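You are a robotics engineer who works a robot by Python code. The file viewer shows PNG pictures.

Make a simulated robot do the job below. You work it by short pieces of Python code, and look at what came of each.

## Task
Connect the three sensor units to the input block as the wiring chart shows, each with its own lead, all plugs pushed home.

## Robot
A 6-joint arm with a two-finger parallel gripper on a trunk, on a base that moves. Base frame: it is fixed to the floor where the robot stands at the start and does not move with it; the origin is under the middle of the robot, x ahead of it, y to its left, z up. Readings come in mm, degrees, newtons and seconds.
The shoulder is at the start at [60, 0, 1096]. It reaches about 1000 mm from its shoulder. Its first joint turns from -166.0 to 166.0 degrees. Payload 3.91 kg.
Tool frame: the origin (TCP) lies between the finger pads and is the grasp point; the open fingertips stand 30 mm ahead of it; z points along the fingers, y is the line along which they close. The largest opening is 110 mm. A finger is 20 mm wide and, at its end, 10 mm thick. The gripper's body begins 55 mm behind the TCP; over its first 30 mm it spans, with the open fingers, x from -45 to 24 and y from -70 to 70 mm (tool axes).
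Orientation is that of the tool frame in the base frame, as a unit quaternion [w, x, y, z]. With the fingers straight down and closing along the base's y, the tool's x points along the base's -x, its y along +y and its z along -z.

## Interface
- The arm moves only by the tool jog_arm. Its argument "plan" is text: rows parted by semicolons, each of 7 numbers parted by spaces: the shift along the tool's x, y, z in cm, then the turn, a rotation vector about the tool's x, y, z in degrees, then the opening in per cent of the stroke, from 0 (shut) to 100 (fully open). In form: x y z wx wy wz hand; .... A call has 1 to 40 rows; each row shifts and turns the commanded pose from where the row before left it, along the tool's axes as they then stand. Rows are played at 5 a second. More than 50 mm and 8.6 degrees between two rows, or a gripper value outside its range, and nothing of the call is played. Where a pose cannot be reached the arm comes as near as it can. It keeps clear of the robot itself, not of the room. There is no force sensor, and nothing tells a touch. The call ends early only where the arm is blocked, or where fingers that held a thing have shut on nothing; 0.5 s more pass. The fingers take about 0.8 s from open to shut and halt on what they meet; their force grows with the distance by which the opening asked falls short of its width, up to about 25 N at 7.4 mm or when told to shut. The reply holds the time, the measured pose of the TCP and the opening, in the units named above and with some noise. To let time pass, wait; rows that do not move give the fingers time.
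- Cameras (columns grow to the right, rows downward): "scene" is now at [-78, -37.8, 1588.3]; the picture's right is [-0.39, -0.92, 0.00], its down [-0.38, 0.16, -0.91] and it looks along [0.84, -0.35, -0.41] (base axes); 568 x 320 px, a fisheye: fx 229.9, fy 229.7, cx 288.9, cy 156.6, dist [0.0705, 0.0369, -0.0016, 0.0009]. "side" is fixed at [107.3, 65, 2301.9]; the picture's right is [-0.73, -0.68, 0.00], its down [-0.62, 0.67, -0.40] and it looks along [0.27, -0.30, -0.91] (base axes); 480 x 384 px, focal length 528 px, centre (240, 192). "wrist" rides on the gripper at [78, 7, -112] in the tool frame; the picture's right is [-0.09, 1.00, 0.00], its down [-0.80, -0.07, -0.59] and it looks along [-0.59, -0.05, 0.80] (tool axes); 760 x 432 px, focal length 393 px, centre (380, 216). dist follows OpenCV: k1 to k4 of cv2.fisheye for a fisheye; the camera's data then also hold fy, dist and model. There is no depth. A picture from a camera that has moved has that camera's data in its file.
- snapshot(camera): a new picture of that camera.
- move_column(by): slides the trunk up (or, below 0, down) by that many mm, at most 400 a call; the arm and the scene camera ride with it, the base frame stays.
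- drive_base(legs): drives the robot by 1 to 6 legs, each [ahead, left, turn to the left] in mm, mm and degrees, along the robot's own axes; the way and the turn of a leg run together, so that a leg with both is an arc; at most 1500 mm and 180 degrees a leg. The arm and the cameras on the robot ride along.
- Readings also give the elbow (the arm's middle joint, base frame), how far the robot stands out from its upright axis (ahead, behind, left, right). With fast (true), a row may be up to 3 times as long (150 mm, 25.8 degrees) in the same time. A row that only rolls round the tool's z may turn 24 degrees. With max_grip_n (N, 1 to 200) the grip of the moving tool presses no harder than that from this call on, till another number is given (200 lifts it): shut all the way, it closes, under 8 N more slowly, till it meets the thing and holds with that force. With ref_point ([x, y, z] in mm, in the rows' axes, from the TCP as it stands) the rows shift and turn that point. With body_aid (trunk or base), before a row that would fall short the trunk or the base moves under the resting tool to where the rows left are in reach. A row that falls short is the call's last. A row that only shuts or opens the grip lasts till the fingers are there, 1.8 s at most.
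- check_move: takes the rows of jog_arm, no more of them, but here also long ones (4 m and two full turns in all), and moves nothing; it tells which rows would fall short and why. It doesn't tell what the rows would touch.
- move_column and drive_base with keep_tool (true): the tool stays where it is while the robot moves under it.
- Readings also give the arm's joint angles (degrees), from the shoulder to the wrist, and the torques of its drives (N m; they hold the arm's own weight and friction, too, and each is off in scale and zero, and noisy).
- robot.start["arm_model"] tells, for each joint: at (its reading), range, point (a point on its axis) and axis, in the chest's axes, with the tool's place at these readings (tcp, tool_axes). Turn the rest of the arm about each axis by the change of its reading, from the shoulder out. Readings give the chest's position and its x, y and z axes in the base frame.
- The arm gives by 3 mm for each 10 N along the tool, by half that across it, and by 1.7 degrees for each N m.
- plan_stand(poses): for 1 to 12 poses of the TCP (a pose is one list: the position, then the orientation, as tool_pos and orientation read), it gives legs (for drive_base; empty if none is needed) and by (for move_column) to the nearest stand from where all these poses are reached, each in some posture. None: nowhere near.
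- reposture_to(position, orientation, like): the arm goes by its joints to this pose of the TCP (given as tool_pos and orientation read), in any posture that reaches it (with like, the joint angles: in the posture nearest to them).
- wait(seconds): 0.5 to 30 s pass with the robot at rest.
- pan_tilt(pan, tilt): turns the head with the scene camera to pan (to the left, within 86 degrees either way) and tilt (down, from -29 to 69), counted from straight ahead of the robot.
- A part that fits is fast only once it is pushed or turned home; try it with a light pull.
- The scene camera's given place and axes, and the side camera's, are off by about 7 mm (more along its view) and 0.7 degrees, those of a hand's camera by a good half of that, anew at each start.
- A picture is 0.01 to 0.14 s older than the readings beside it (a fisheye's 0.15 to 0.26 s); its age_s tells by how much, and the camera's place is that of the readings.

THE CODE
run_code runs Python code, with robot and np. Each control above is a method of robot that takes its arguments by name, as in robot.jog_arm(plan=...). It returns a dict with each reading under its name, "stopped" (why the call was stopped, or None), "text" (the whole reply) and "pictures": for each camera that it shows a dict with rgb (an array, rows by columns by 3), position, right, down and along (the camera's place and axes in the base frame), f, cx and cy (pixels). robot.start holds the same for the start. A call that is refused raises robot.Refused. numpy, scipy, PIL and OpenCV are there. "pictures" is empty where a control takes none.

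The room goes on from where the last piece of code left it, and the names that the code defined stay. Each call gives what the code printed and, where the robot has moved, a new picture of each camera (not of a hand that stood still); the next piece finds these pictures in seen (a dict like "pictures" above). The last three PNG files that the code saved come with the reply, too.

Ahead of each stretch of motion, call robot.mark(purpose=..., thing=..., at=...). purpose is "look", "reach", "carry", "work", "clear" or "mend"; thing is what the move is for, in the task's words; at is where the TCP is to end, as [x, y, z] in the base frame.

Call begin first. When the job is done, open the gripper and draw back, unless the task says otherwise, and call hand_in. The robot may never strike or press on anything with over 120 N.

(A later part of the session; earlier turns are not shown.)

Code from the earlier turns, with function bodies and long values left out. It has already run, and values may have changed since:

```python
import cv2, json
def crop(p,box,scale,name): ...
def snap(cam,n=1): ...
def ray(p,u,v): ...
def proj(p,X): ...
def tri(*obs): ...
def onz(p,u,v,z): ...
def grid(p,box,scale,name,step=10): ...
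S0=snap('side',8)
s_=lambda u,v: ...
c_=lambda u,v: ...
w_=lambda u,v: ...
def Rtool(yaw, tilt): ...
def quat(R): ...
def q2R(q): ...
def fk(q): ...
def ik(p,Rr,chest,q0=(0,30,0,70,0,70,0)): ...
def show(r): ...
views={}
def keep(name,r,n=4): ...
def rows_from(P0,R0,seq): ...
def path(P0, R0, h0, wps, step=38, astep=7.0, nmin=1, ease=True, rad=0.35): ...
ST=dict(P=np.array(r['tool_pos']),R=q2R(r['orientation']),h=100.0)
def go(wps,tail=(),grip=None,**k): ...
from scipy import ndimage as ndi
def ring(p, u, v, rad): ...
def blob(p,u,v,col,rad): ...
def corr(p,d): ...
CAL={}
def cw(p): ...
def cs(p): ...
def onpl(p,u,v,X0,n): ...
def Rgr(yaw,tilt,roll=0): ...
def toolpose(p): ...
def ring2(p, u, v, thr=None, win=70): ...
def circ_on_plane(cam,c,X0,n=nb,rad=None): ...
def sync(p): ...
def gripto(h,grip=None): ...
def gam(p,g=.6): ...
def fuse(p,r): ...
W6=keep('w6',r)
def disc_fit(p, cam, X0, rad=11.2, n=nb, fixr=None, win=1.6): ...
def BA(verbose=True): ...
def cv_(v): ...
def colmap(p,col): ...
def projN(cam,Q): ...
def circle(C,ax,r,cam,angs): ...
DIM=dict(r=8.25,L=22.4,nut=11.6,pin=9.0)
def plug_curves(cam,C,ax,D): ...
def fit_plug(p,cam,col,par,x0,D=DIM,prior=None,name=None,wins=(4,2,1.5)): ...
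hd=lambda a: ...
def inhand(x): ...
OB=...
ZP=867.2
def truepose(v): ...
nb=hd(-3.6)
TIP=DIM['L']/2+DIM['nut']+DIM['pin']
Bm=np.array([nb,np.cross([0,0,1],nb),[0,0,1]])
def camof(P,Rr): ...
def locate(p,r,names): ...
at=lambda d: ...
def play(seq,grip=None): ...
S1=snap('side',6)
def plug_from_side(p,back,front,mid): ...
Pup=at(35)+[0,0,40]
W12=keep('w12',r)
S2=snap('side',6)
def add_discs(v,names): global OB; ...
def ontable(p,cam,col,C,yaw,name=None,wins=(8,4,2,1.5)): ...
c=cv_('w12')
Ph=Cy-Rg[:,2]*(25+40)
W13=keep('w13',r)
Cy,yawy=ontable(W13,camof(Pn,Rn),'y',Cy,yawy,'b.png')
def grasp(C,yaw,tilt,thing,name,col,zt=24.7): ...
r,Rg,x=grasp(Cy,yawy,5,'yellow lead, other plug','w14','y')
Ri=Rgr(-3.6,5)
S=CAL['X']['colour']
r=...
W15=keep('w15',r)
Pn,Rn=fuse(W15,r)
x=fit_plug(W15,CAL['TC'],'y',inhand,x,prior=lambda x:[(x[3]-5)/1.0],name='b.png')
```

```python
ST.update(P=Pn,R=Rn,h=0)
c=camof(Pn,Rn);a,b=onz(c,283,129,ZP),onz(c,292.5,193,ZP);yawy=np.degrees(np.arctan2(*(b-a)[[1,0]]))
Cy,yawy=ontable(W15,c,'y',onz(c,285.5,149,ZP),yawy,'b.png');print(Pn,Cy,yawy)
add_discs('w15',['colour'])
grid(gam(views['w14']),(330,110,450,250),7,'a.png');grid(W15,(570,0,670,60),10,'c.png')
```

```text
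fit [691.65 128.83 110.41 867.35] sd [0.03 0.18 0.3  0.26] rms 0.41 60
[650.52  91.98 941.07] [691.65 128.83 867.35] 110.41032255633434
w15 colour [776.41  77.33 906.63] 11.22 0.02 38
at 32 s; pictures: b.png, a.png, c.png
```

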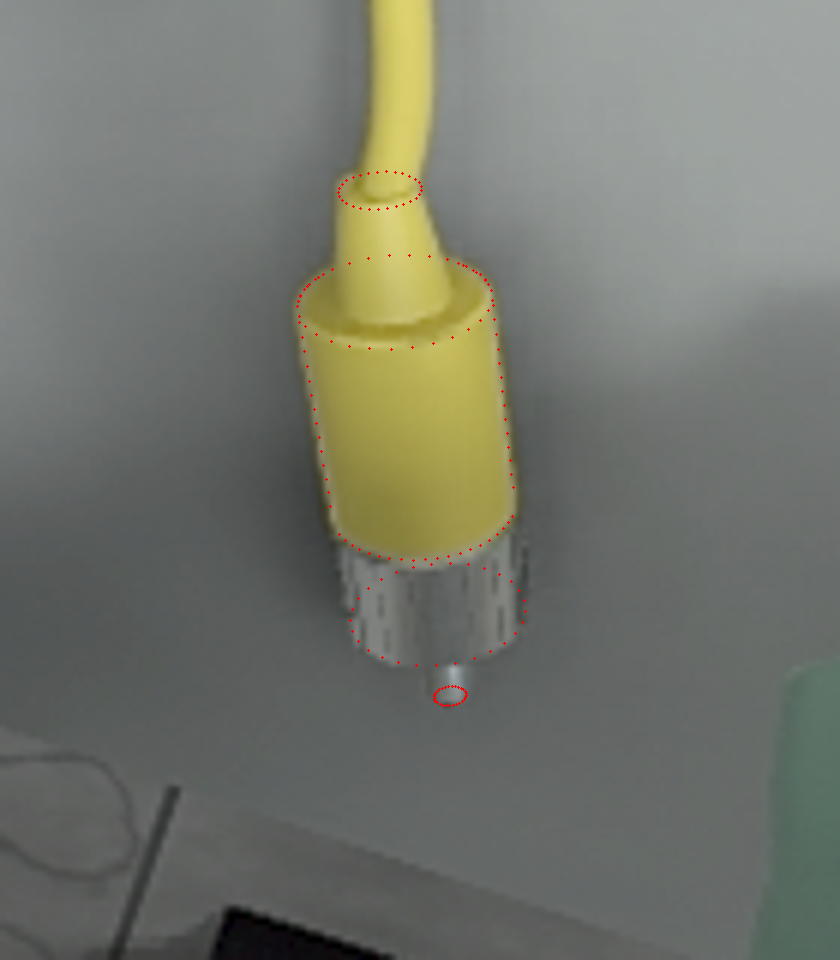

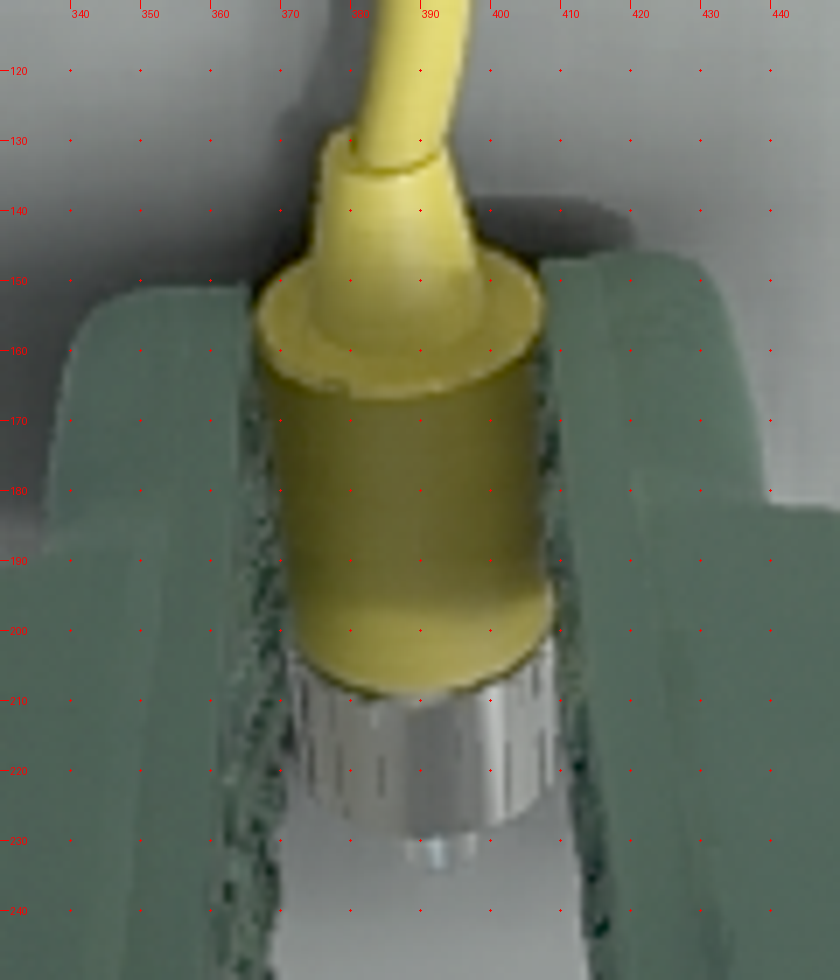

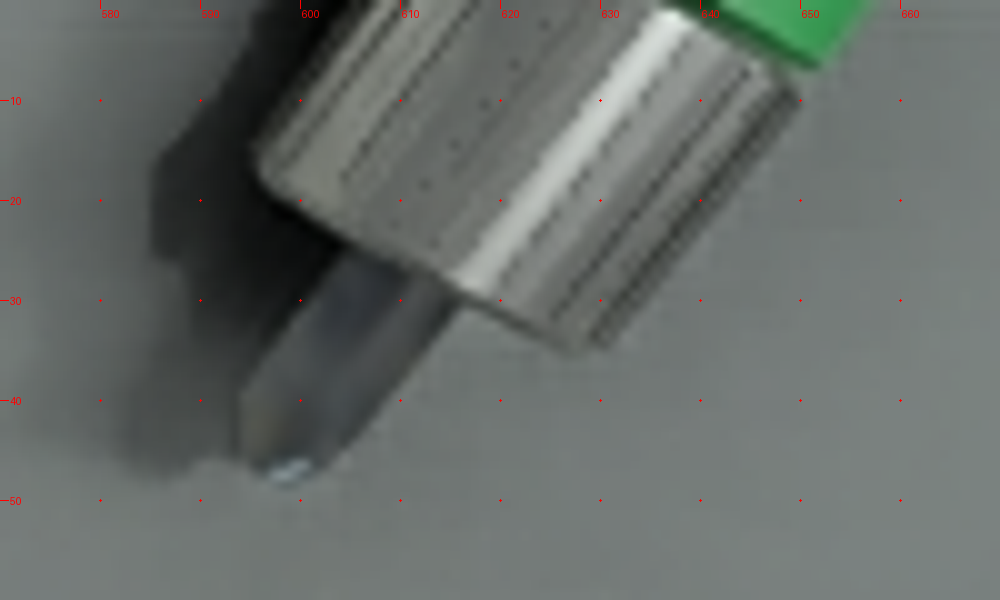

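```python
Rg=Rgr(yawy,3);Ph=Cy-Rg[:,2]*(22.5+30)
robot.mark(purpose='mend',thing='yellow lead, other plug',at=Ph.round().tolist())
r=go([(Ph+[-5,-5,16],Rg,26),(Ph,Rg,26)],step=16)
W16=keep('w16',r);Pn,Rn=fuse(W16,r)
Cy,yawy=ontable(W16,camof(Pn,Rn),'y',Cy,yawy,'b.png')
assert r['opening']>25
ST['P'],ST['R']=Pn,Rn
Rg=Rgr(yawy,3);Pg=np.r_[Cy[:2],867]-Rg[:,2]*21.8
robot.mark(purpose='mend',thing='yellow lead, other plug',at=Pg.round().tolist())
r=go([(Pg,Rg,26)],step=11)
W17=keep('w17',r);x=fit_plug(W17,CAL['TC'],'y',inhand,[0,0,23,3,0],prior=lambda x:[(x[3]-3)/.3],name='g.png');print(fuse(W17,r)[0])
```

```text
{'stopped': None, 'time': 34.0, 'tool_pos': [691.7, 126.8, 920.3], 'orientation': [-0.014, 0.822, -0.569, -0.022], 'opening': 28.2, 'joint angles': [-35.1, 70.0, 0.0, 38.1, 2.9, 71.0, -76.1], 'joint torques': [0.41, -30.34, -0.54, -7.14, -0.88, -0.13, -0.1], 'chest position': [17.2, -244.2, 1095.5]}
6 rows; err [-0.9  0.5  0.5] [-0.05  0.1   0.21]
w16 cam in tool [  78.     5.8 -111.1] [-27.37 -30.11  91.51]
fit [690.96 129.11 110.72 867.11] sd [0.06 0.14 0.31 0.23] rms 0.78 60
{'stopped': None, 'time': 35.1, 'tool_pos': [691.1, 127.6, 890.8], 'orientation': [-0.018, 0.822, -0.569, -0.02], 'opening': 28.2, 'joint angles': [-35.2, 72.1, 0.0, 38.9, 3.2, 67.9, -76.3], 'joint torques': [-0.19, -28.2, -0.43, -7.21, -0.53, -0.11, -0.06], 'chest position': [17.0, -244.4, 1095.5]}
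4 rows; err [-0.3 -0.4  2. ] [ 0.19 -0.35 -0.11]
w17 cam in tool [  77.9    7.3 -108.7] [-27.78 -30.18  91.6 ]
fit [ 0.57 -0.83 22.63  2.97 -0.09] sd [0.17 0.02 0.25 0.3  0.23] rms 0.7 60
[690.77 127.61 889.46]
at 35 s; pictures: scene, wrist, side, b.png, g.png
```

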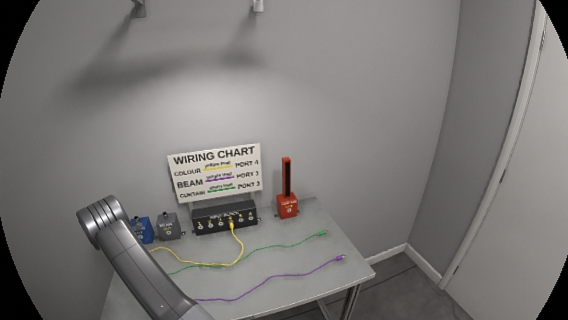

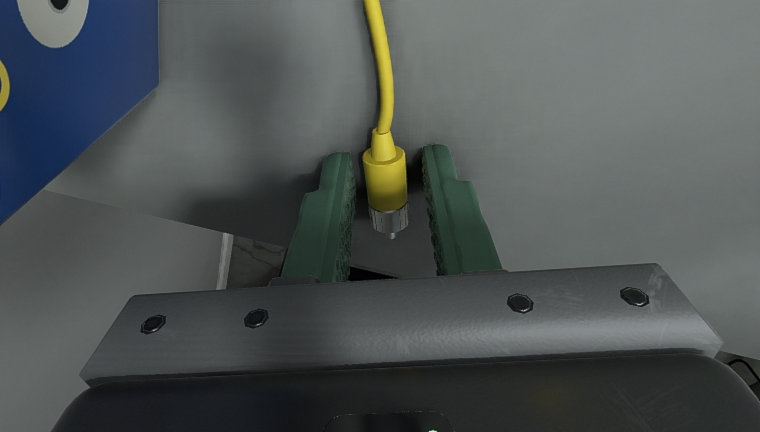

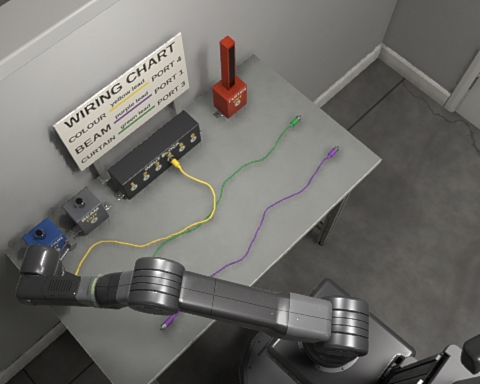

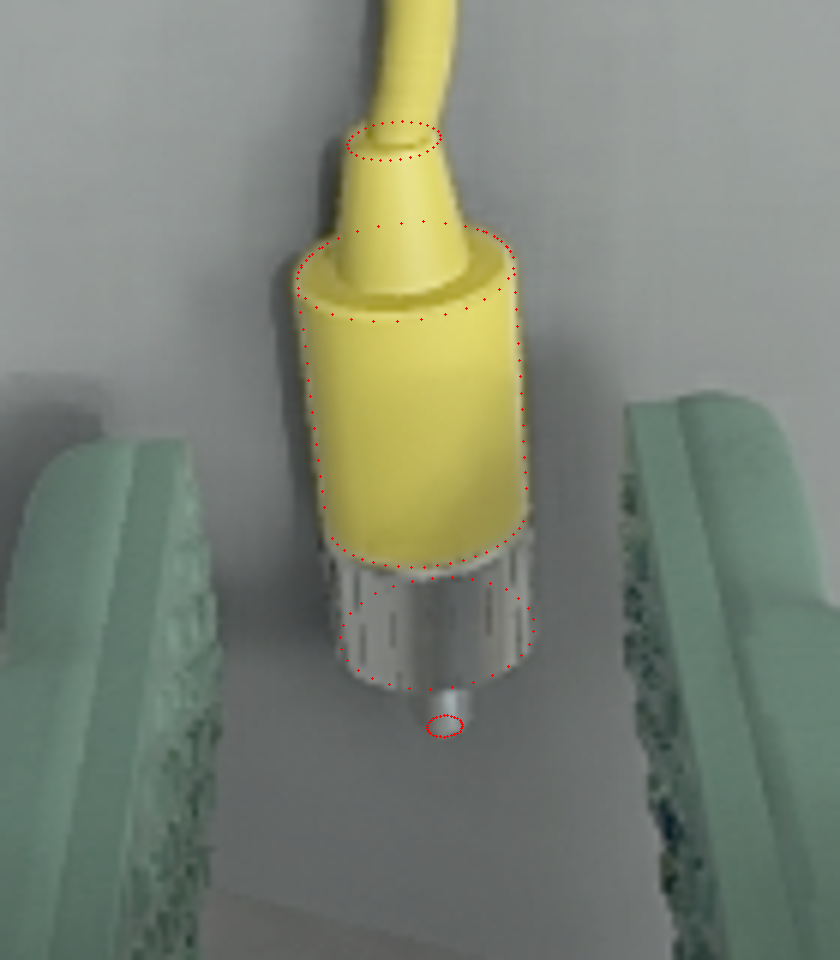

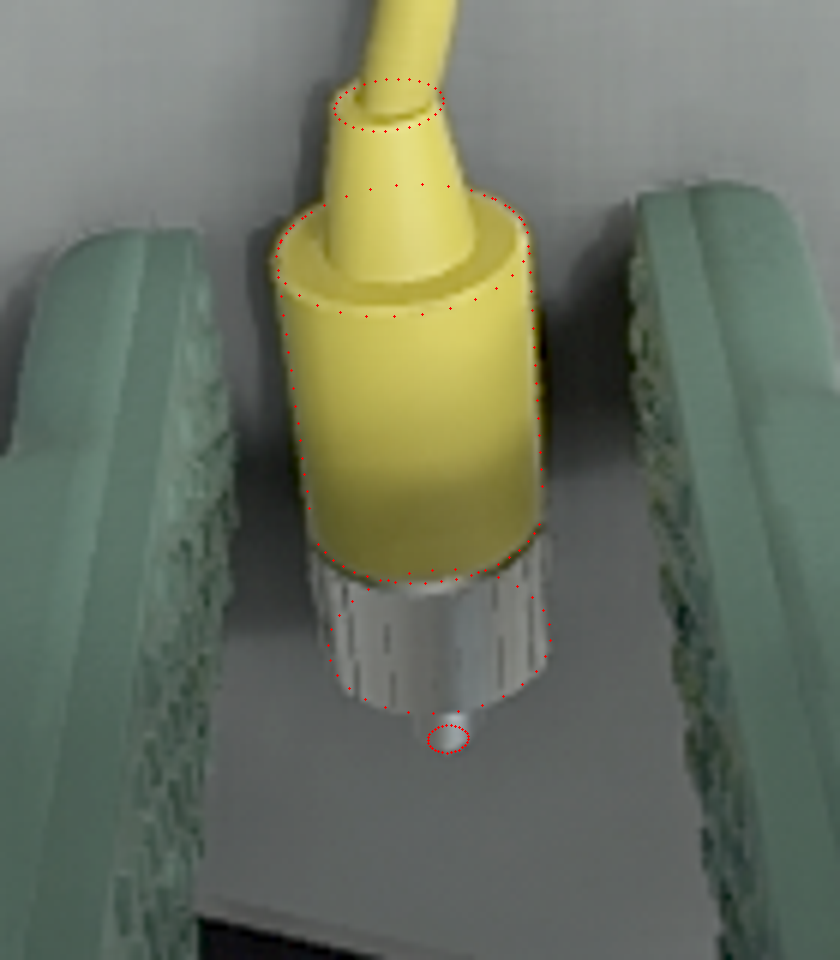

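```python
xpre=x.copy()
r=gripto(0);W18=keep('w18',r,3);x=fit_plug(W18,CAL['TC'],'y',inhand,[xpre[0],0,*xpre[2:]],prior=lambda x:[(x[3]-3)/1,(x[2]-xpre[2])/.3],name='g.png')
assert 13.5<r['opening']<17
PLUG=x[:3].copy();Ri=Rgr(-3.6,3);S=CAL['X']['colour']
robot.mark(purpose='carry',thing='yellow plug to COLOUR unit',at=at(TIP+15).round().tolist())
r=go([(ST['P']+[-12,0,35],Rgr(yawy-6,3),0),((645,115,935),Rgr(60,3),0),((670,86,932),Rgr(2,3),0),(at(TIP+15),Ri,0)],step=24,astep=6)
W19=keep('w19',r);Pn,Rn=fuse(W19,r);crop(gam(W19,.8),(0,0,760,432),2,'a.png')
x=fit_plug(W19,CAL['TC'],'y',inhand,x,prior=lambda x:[(x[3]-3)/1,(x[2]-xpre[2])/.3],name='b.png')
print(disc_fit(W19,camof(Pn,Rn),S))
```

```text
{'stopped': None, 'time': 35.6, 'tool_pos': [691.2, 127.9, 891.0], 'orientation': [-0.017, 0.822, -0.569, -0.021], 'opening': 15.1, 'joint angles': [-35.2, 72.3, 0.0, 38.4, 3.2, 68.4, -76.3], 'joint torques': [0.54, -28.57, -0.63, -6.65, -0.81, -0.47, -0.19], 'chest position': [16.7, -244.4, 1095.5]}
w18 cam in tool [  78.7    6.5 -111.4] [-27.76 -30.04  91.63]
fit [ 0.43  0.15 23.03  3.07  0.  ] sd [0.19 0.04 0.29 0.83 0.37] rms 2.04 60
{'stopped': None, 'time': 40.6, 'tool_pos': [727.4, 79.1, 927.6], 'orientation': [0.025, 0.032, 0.999, 0.0], 'opening': 15.0, 'joint angles': [-31.7, 69.5, 0.0, 38.6, -1.7, 69.3, 36.3], 'joint torques': [0.08, -30.16, -0.3, -7.66, -0.98, -0.17, -0.14], 'chest position': [17.4, -244.3, 1095.5]}
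23 rows; err [-1.5 -0.8 -2. ] [ 0.1   0.13 -0.07]
w19 cam in tool [  77.7    5.8 -112.4] [-27.63 -30.28  91.67]
fit [ 0.36 -0.2  23.1   2.58 -0.17] sd [0.21 0.05 0.32 0.95 0.45] rms 2.26 55
(array([776.29,  75.32, 907.88]), np.float64(10.829661237772486), np.float64(0.10026046813850176), 58, array([396.18, 266.51]))
at 41 s; pictures: scene, wrist, side, g.png, a.png, b.png
```

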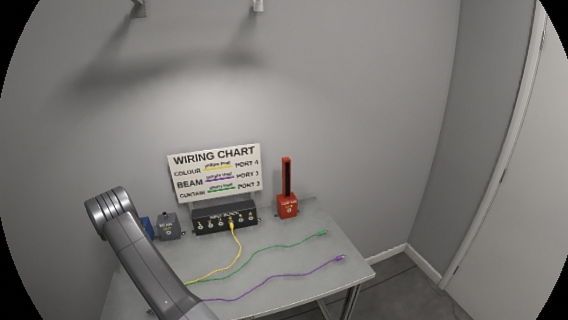

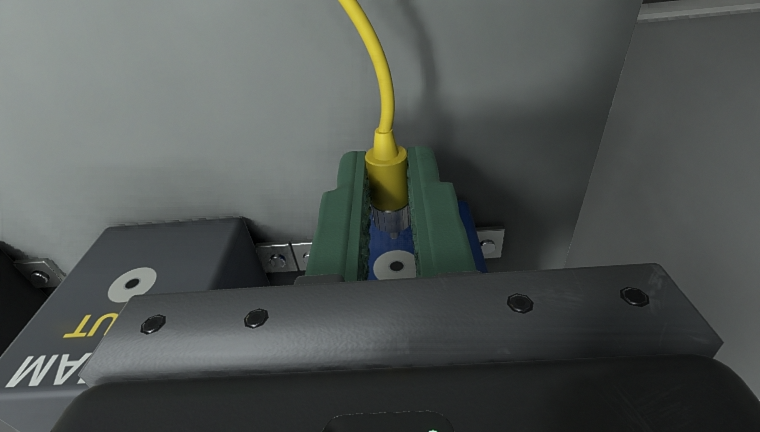

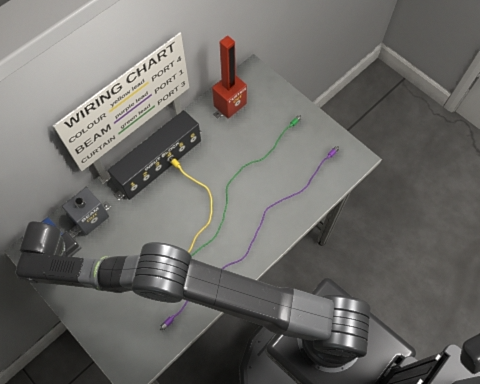

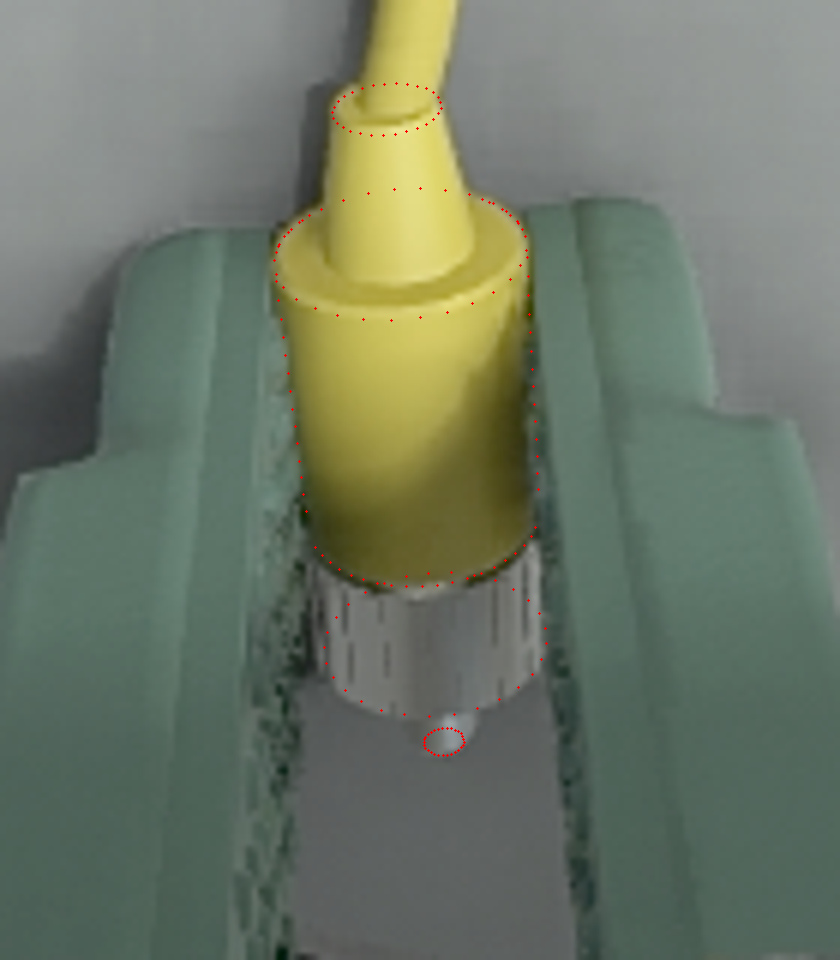

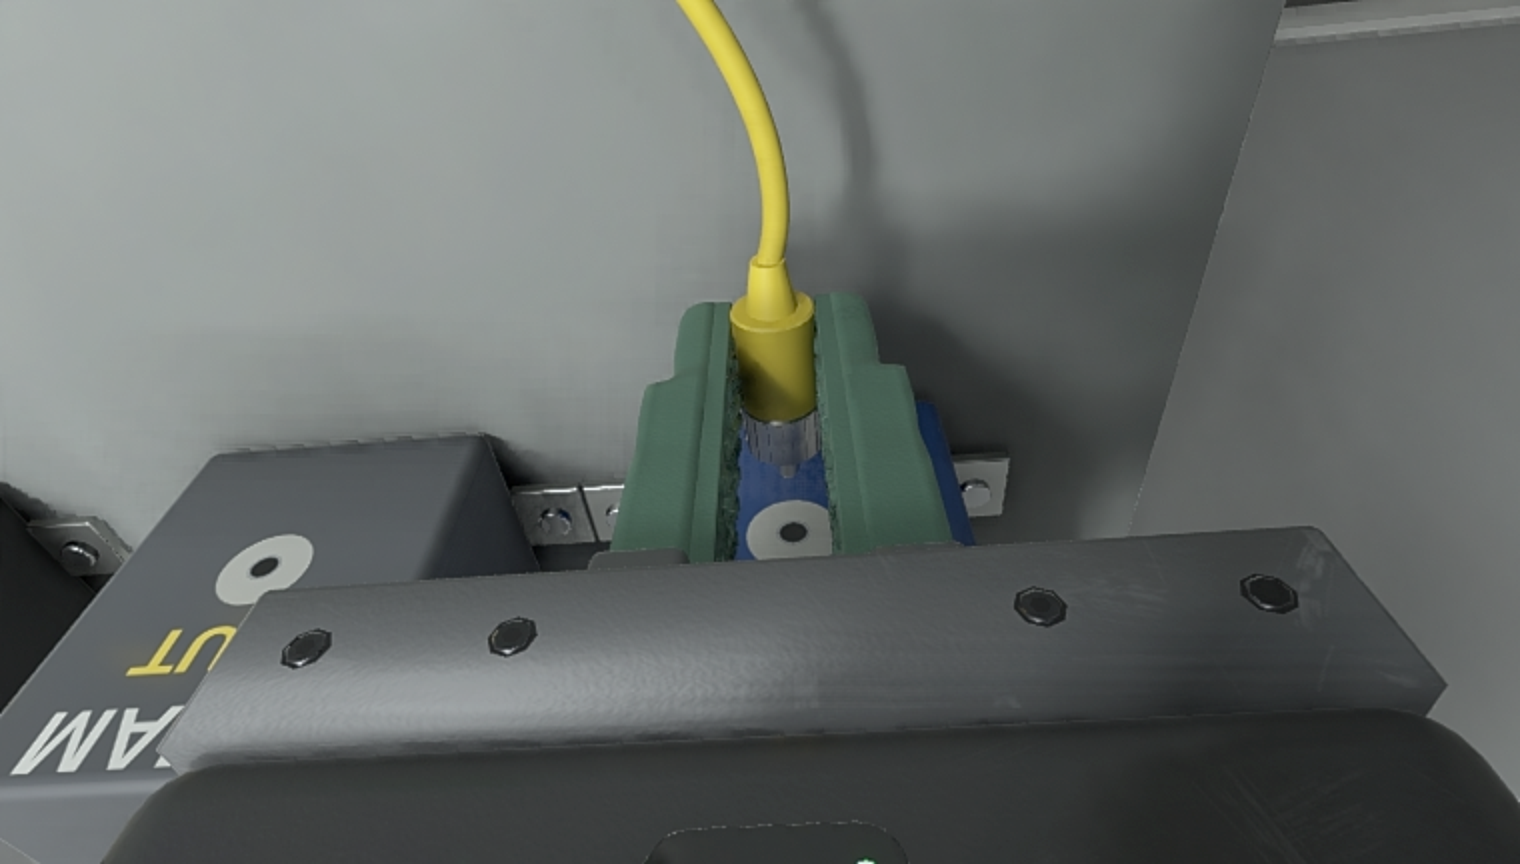

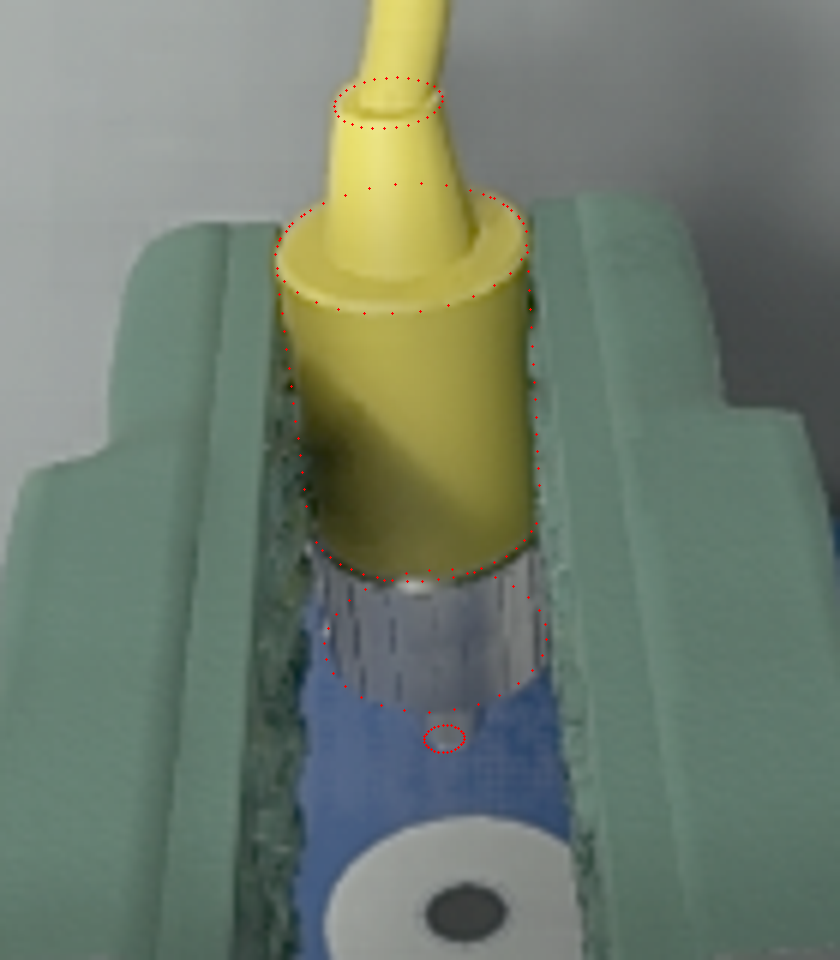

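```python
def hole(p,u,v,w=13):
    g=p['rgb'].astype(float).mean(2);k=6;x0,y0=int(u-w),int(v-w)
    sub=cv2.resize(g[y0:y0+2*w,x0:x0+2*w],None,fx=k,fy=k,interpolation=cv2.INTER_LINEAR);sd=(int((v-y0)*k),int((u-x0)*k))
    thr=(sub[sd]+np.percentile(sub,65))/2;lab,_=ndi.label(sub<thr);yy,xx=np.nonzero(lab==lab[sd])
    return x0+(xx.mean()+.5)/k,y0+(yy.mean()+.5)/k,(np.ptp(xx)+1)/k
h=hole(W19,396,266);print(h,hole(W6,392,261),hole(W19,132,284))
add_discs('w19',['beam']);add_discs('w17',['colour']);OB.append(('colour','w19',h[0],h[1]+.4,.3))
OB+=[('YL2',v,*proj(camof(*fuse(views[v],views[v]['r'])),ontable(views[v],camof(*fuse(views[v],views[v]['r'])),'y',Cy,yawy)[0]),.3) for v in('w15','w16','w17')]
BA()
S=CAL['X']['colour'];Pn,Rn=truepose('w19');PLUG=np.array([0.55,0,22.7])
print('socket - plug centre',Bm@(S-(Pn+Rn@PLUG)))
c=cv_('w19');a,b=onz(c,107,228,858.8),onz(c,243,217,858.8);print(a,b,np.degrees(np.arctan2(*(b-a)[[1,0]])))
c=cv_('w17');a,b=onz(c,159,1,858.8),onz(c,159,85,858.8);print(a,b,np.degrees(np.arctan2(*(b-a)[[1,0]])))
a,b=[onz(cs(S0),*uv,960) for uv in[(62.5,234),(37.5,255.3)]];print(a,b,np.degrees(np.arctan2(*(b-a)[[1,0]])))
```

```text
(np.float64(396.78018804283664), np.float64(266.2632810523653), np.float64(14.333333333333334)) (np.float64(392.05893137768464), np.float64(261.065173738432), np.float64(14.0)) (np.float64(132.22768878718534), np.float64(283.6637585812357), np.float64(14.333333333333334))
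w19 beam [768.9  -54.49 907.71] 11.11 0.06 62
w17 colour [776.42  77.55 903.46] 11.43 0.02 40
fit [691.65 128.84 110.39 867.34] sd [0.03 0.18 0.3  0.25] rms 0.41 60
fit [690.95 129.11 110.75 867.09] sd [0.06 0.14 0.31 0.23] rms 0.76 60
fit [691.46 128.47 110.47 866.97] sd [0.05 0.15 0.23 0.21] rms 0.7 60
cost 50.5 dw [-2.96 -2.09 -1.84  0.08 -0.09 -0.09] [0.19 0.45 0.59 0.08 0.06 0.05] fg [-0.38 -0.32] ds [-0.5 -0.3  8.5  0.2  0.2  0.2]
GL [575.6  -7.  866.4] [1.2 0.9 1.1]
GR [ 573.6 -700.6  866.4] [0.6 1.  1.1]
PL [422.1   0.4 866.5] [0.8 0.7 1.1]
PR [ 416.  -695.2  866.4] [2.  2.3 1.1]
YL [660.6  48.5 866.4] [1.3 0.8 1.1]
YL2 [691.4 129.3 866.4] [0.3 0.6 1.1]
YR [ 683.8 -645.7  866.4] [0.4 0.7 1.1]
beam [768.6 -53.1 907.7] [0.5 0.5 0.9]
colour [774.   76.  910.1] [0.7 0.4 1.1]
curt [ 734.6 -614.5  906.6] [0.8 0.8 1.3]
p1 [ 760.8 -197.4  906.7] [0.6 0.4 0.9]
p2 [ 757.9 -243.5  906.7] [0.6 0.3 0.9]
p3 [ 755.  -289.6  906.7] [0.6 0.3 0.9]
p4 [ 752.2 -335.7  906.7] [0.6 0.3 0.9]
p5 [ 749.3 -381.8  906.7] [0.6 0.4 0.9]
p6 [ 746.5 -427.9  906.7] [0.6 0.5 0.9]
{'w0': [-0.45, 0.4, -0.4, -0.08, 0.04, -0.01], 'w1': [-0.2, -0.24, -0.69, 0.01, -0.07, 0.03], 'w12': [-0.21, 0.63, -1.0, -0.0, 0.0, -0.04], 'w15': [0.11, 0.35, 0.24, 0.01, 0.04, 0.04], 'w16': [0.2, 0.01, -0.17, -0.07, 0.01, 0.01], 'w17': [-0.32, 1.15, -1.48, 0.01, -0.06, -0.06], 'w19': [0.74, -0.44, 0.31, 0.04, 0.04, -0.09], 'w2': [0.83, 0.49, -0.26, 0.04, 0.04, 0.02], 'w3': [-0.45, 0.59, -0.37, -0.03, -0.02, 0.0], 'w4': [0.72, 1.42, -0.16, -0.03, 0.05, 0.03], 'w6': [-0.19, 0.19, 0.65, -0.01, -0.12, -0.02], 'w7': [-0.07, -0.47, -1.16, -0.01, -0.03, -0.01]}
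socket - plug centre [46.06  0.3   4.71]
[768.35 -94.69 858.8 ] [772.84 -11.96 858.8 ] 86.89889900137119
[777.25  89.15 858.8 ] [779.35 117.66 858.8 ] 85.78969832861497
[776.29  34.67 960.  ] [778.89 117.17 960.  ] 88.1984054210895
at 41 s; pictures: none, as the robot has not moved
```

```python
c=cv_('w19');S=onpl(c,h[0],h[1]+.4,[775.8,76,908],nb);print(S)
ST['P'],ST['R']=Pn,Rn
robot.mark(purpose='carry',thing='yellow plug to COLOUR unit',at=at(TIP+3).round().tolist())
r=go([(at(TIP+3),Ri,0)],step=7)
W20=keep('w20',r);Pn,Rn=fuse(W20,r);grid(gam(W20),(340,170,450,280),9,'b.png');print('socket - plug centre',Bm@(S-(Pn+Rn@PLUG)))
Pn,Rn=locate(W20,r,['beam']);print('socket - plug centre',Bm@(S-(Pn+Rn@PLUG)),proj(camof(Pn,Rn),S))
```

```text
[775.79  75.86 908.39]
{'stopped': None, 'time': 41.5, 'tool_pos': [740.7, 78.6, 931.8], 'orientation': [0.026, 0.032, 0.999, 0.0], 'opening': 15.0, 'joint angles': [-31.1, 71.1, 0.0, 34.6, -1.7, 71.7, 35.6], 'joint torques': [0.23, -30.57, -0.93, -7.42, -0.99, -0.18, -0.06], 'chest position': [17.4, -244.3, 1095.5]}
2 rows; err [0.3 0.5 0.7] [ 0.1   0.02 -0.07]
w20 cam in tool [  78.4    6.7 -109.6] [-27.63 -30.23  91.53]
socket - plug centre [34.76 -0.48  0.21]
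beam [768.59 -53.34 907.28] 11.1 0.06 90
shift [ 0.22  0.01  0.18 -0.01 -0.    0.01] cost 0.1
socket - plug centre [34.54 -0.5   0.03] [392.95 241.44]
at 41 s; pictures: scene, wrist, side, b.png
```

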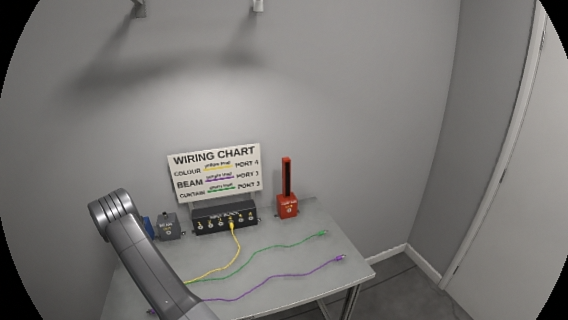

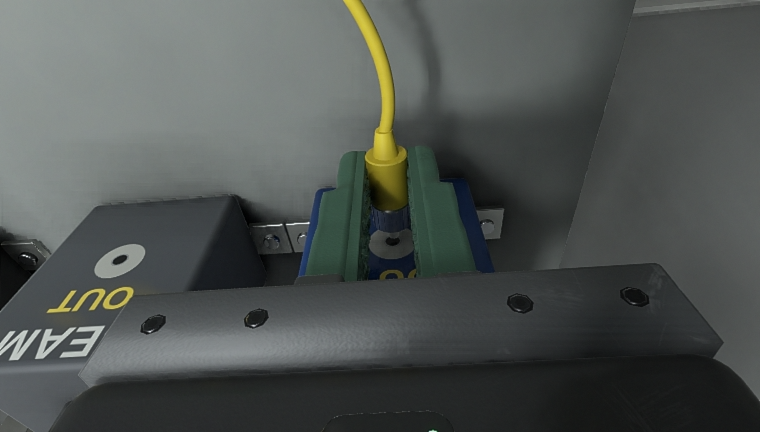

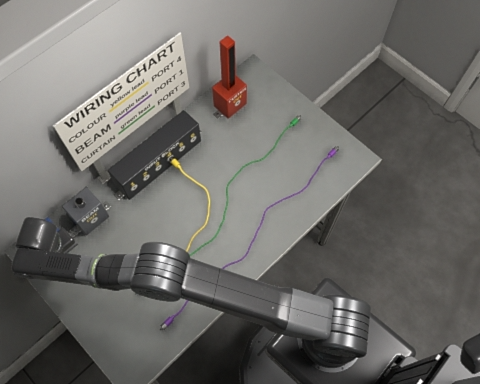

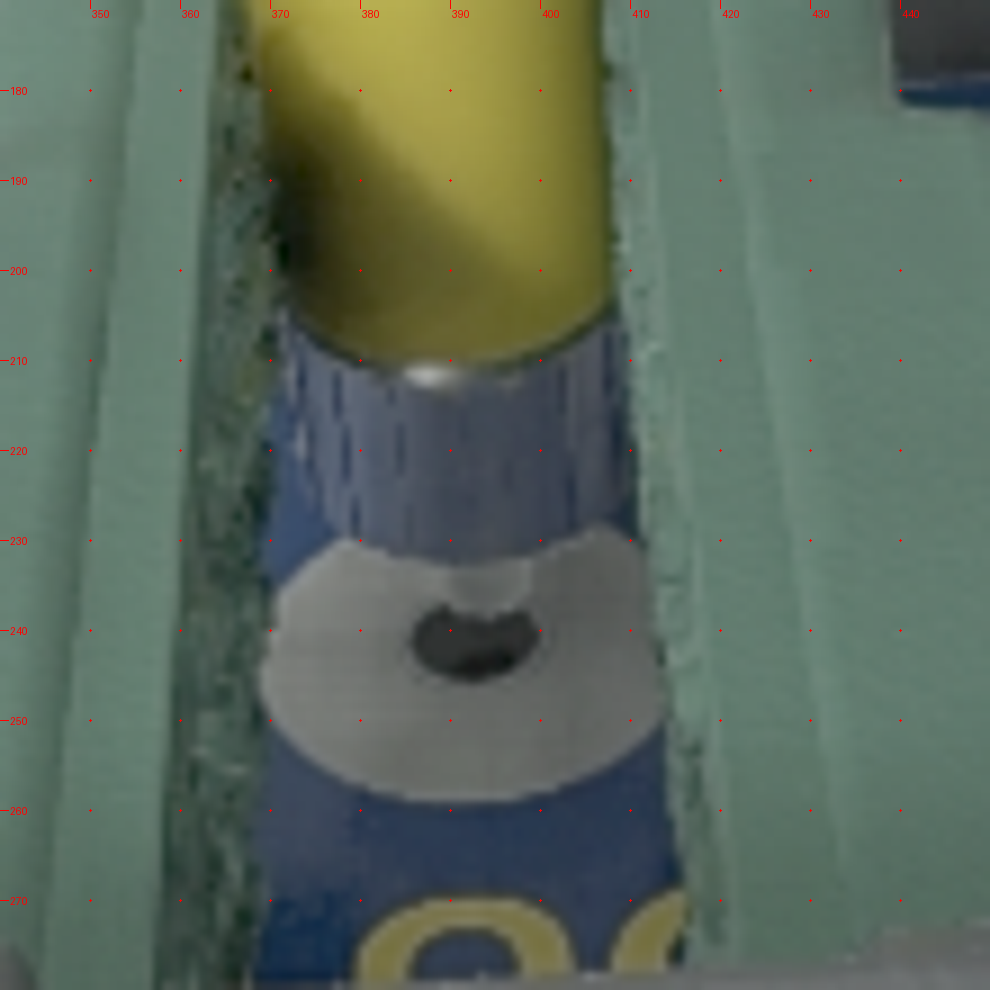

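```python
ST['P'],ST['R']=Pn,Rn;S=S+[0.3,0,-0.5]
robot.mark(purpose='work',thing='yellow plug into COLOUR unit',at=at(24.4).round().tolist())
r=play([(at(d),Ri,0) for d in(33,30.5,27.5,24.5,21.5,18.7,16.8)])
W21=keep('w21',r);grid(gam(W21),(330,120,450,270),7,'b.png')
Pn,Rn=locate(W21,r,['beam']);print('socket - plug centre',Bm@(S-(Pn+Rn@PLUG)))
x=fit_plug(W21,CAL['TC'],'y',inhand,x,prior=lambda x:[(x[3]-3)/2,(x[2]-xpre[2])/.3])
```

```text
{'stopped': None, 'time': 43.0, 'tool_pos': [753.0, 77.4, 932.6], 'orientation': [0.019, 0.032, 0.999, -0.002], 'opening': 15.0, 'joint angles': [-30.3, 73.8, 0.0, 28.7, -1.3, 75.7, 34.7], 'joint torques': [5.4, -32.19, -0.42, -12.28, -2.81, -3.29, -0.19], 'chest position': [15.7, -244.1, 1094.8]}
7 rows; err [-5.7  0.4  2. ] [-0.11  0.82 -0.07]
w21 cam in tool [  78.7    6.8 -110.5] [-27.59 -30.06  91.61]
beam [768.58 -53.38 907.76] 11.13 0.06 90
shift [ 0.1   0.2  -0.13  0.   -0.    0.  ] cost 0.1
socket - plug centre [23.25 -0.28 -1.29]
fit [ 0.28 -0.37 23.25 -2.55 -0.75] sd [0.24 0.08 0.38 2.49 0.66] rms 2.04 53
at 43 s; pictures: scene, wrist, side, b.png
```

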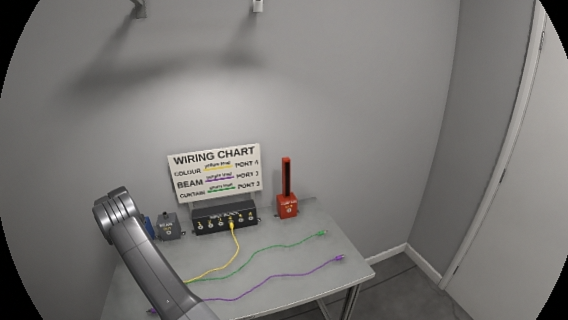

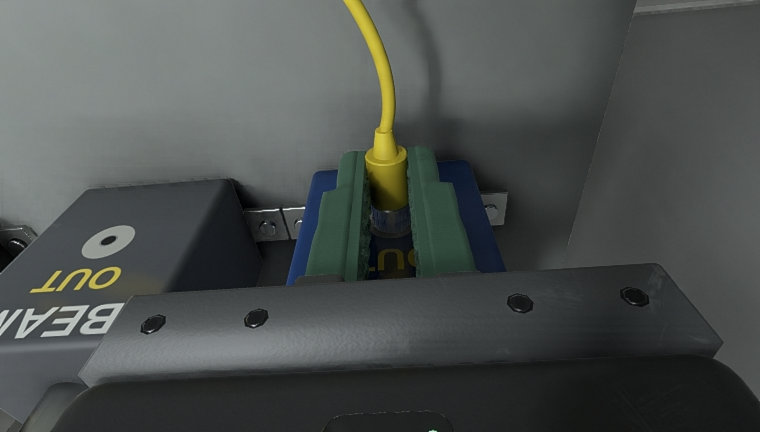

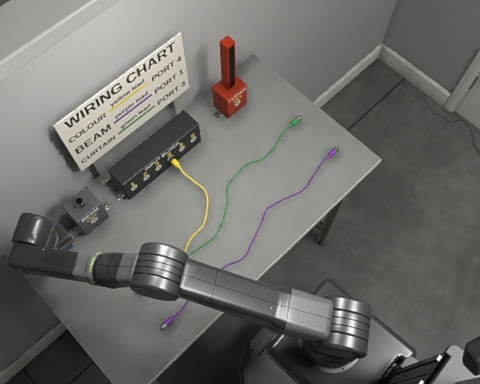

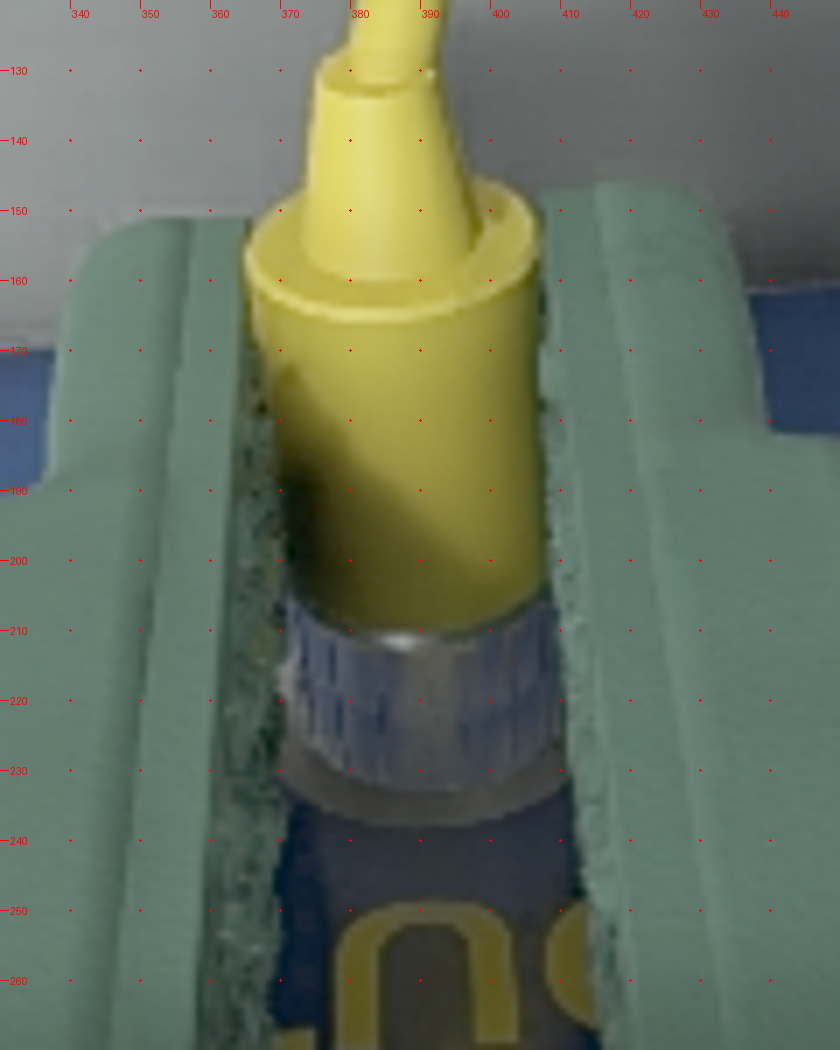

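```python
robot.mark(purpose='work',thing='yellow plug in COLOUR unit, light pull',at=at(24).round().tolist())
r=play([(at(d),Ri,0) for d in(20.5,24,26.2)])
W22=keep('w22',r);grid(gam(W22),(330,120,450,270),7,'b.png')
Pn,Rn=locate(W22,r,['beam']);print('socket - plug centre',Bm@(S-(Pn+Rn@PLUG)))
C1=snap('scene',6);crop(C1,(80,190,380,320),5,'c.png')
```

```text
{'stopped': None, 'time': 43.8, 'tool_pos': [752.5, 77.3, 932.1], 'orientation': [0.027, 0.032, 0.999, 0.001], 'opening': 15.0, 'joint angles': [-30.6, 72.4, 0.0, 31.6, -1.7, 73.0, 35.0], 'joint torques': [-1.94, -30.41, -0.89, -6.04, -0.28, 1.51, 0.02], 'chest position': [19.6, -242.7, 1095.3]}
3 rows; err [ 3.2 -0.2  1.5] [ 0.21 -0.1  -0.06]
w22 cam in tool [  77.6    8.  -109.9] [-27.77 -30.27  91.45]
beam [768.68 -51.74 908.51] 11.05 0.06 90
shift [-0.64 -0.47 -0.01 -0.    0.   -0.02] cost 0.5
socket - plug centre [23.25 -0.15 -0.85]
at 44 s; pictures: scene, wrist, side, b.png, c.png
```

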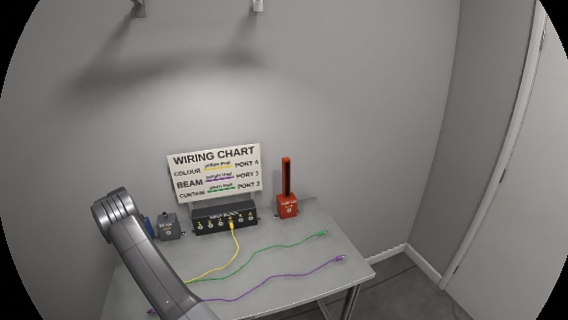

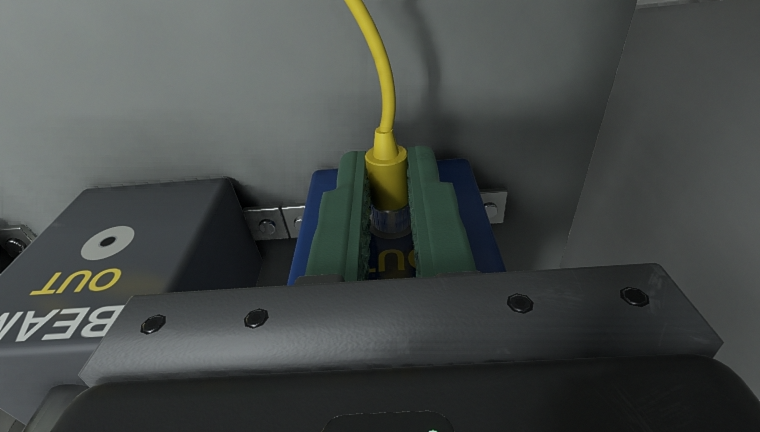

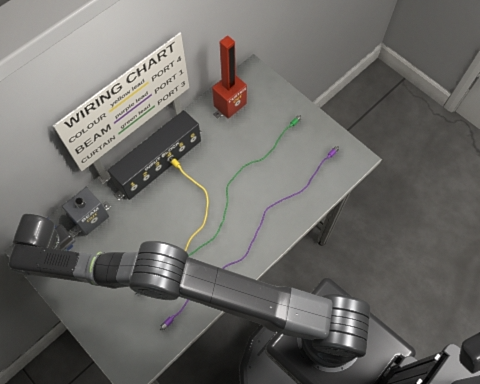

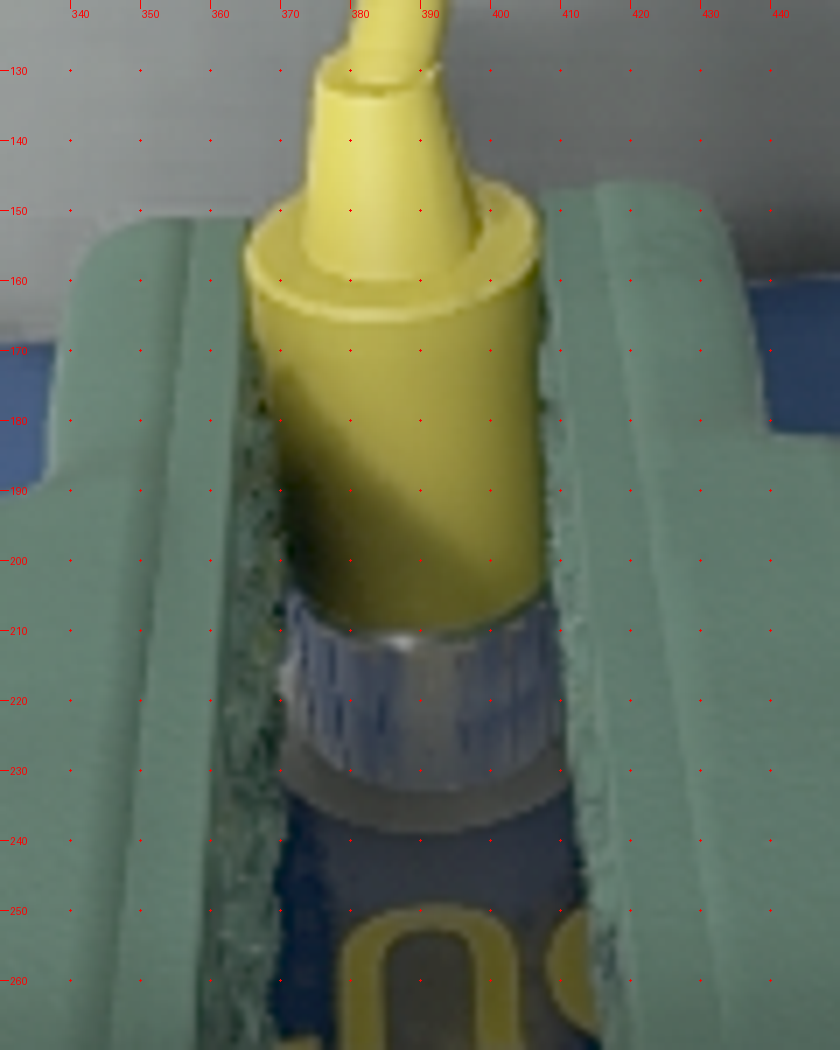

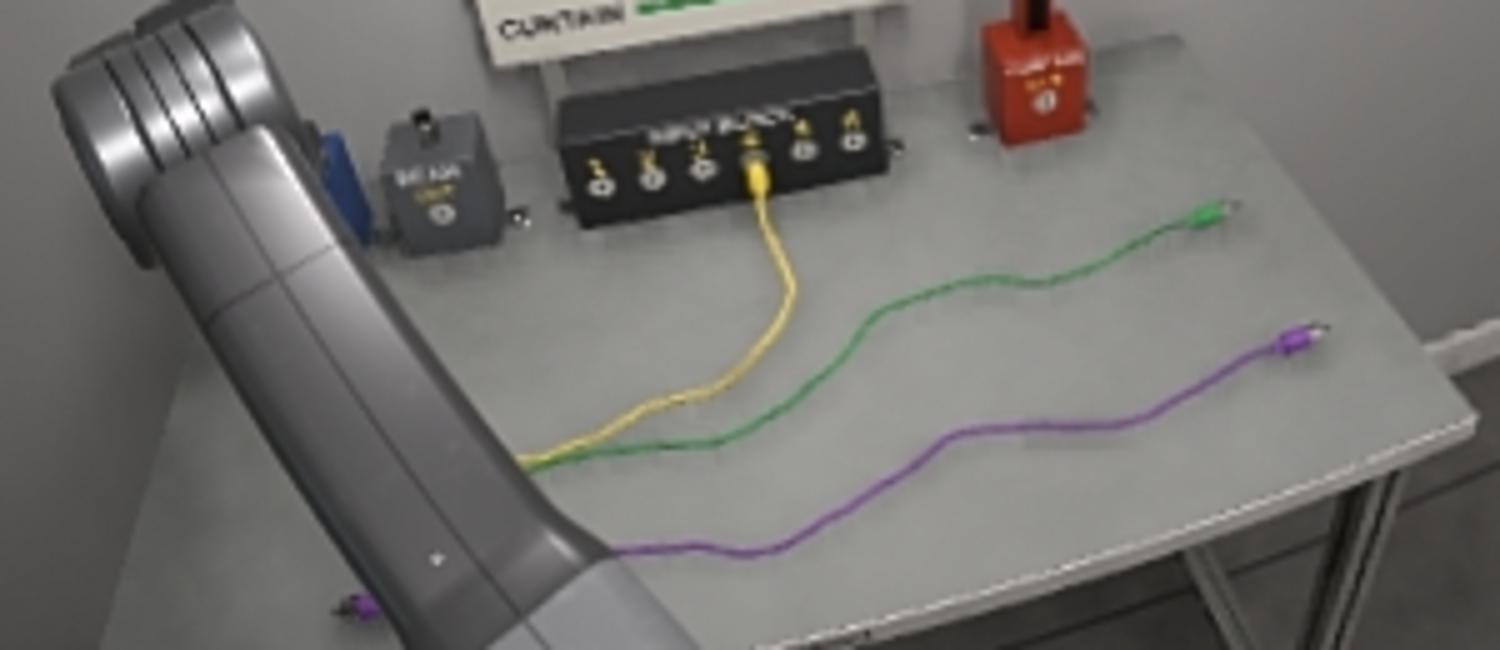

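```python
robot.mark(purpose='clear',thing='yellow plug in COLOUR unit',at=(at(35)+[0,0,40]).round().tolist())
r=gripto(24)
robot.mark(purpose='reach',thing='green lead',at=[560,0,975])
r=go([(at(36)+[0,0,42],Ri,24),((640,35,990),Rgr(55,3),24),((560,0,975),Rgr(88,3),24)])
W23=keep('w23',r);Pn,Rn=fuse(W23,r);crop(W23,(0,0,760,432),2,'a.png')
```

```text
{'stopped': None, 'time': 44.9, 'tool_pos': [748.0, 78.5, 931.9], 'orientation': [0.027, 0.032, 0.999, 0.0], 'opening': 25.9, 'joint angles': [-30.8, 72.1, 0.0, 32.4, -1.8, 72.7, 35.3], 'joint torques': [0.11, -30.39, -0.62, -7.98, -0.88, 0.0, -0.05], 'chest position': [17.4, -243.8, 1095.5]}
{'stopped': None, 'time': 48.7, 'tool_pos': [561.3, 1.0, 979.0], 'orientation': [0.018, -0.694, 0.719, 0.016], 'opening': 25.9, 'joint angles': [-32.5, 45.0, 0.0, 80.1, 2.9, 53.1, -56.9], 'joint torques': [0.69, -21.52, -0.25, -6.32, -0.73, 0.01, -0.01], 'chest position': [17.1, -243.3, 1096.4]}
16 rows; err [1.3 1.  4. ] [-0.25 -0.1  -0.03]
w23 cam in tool [  78.8    6.4 -110. ] [-27.63 -30.25  91.46]
at 49 s; pictures: scene, wrist, side, a.png
```

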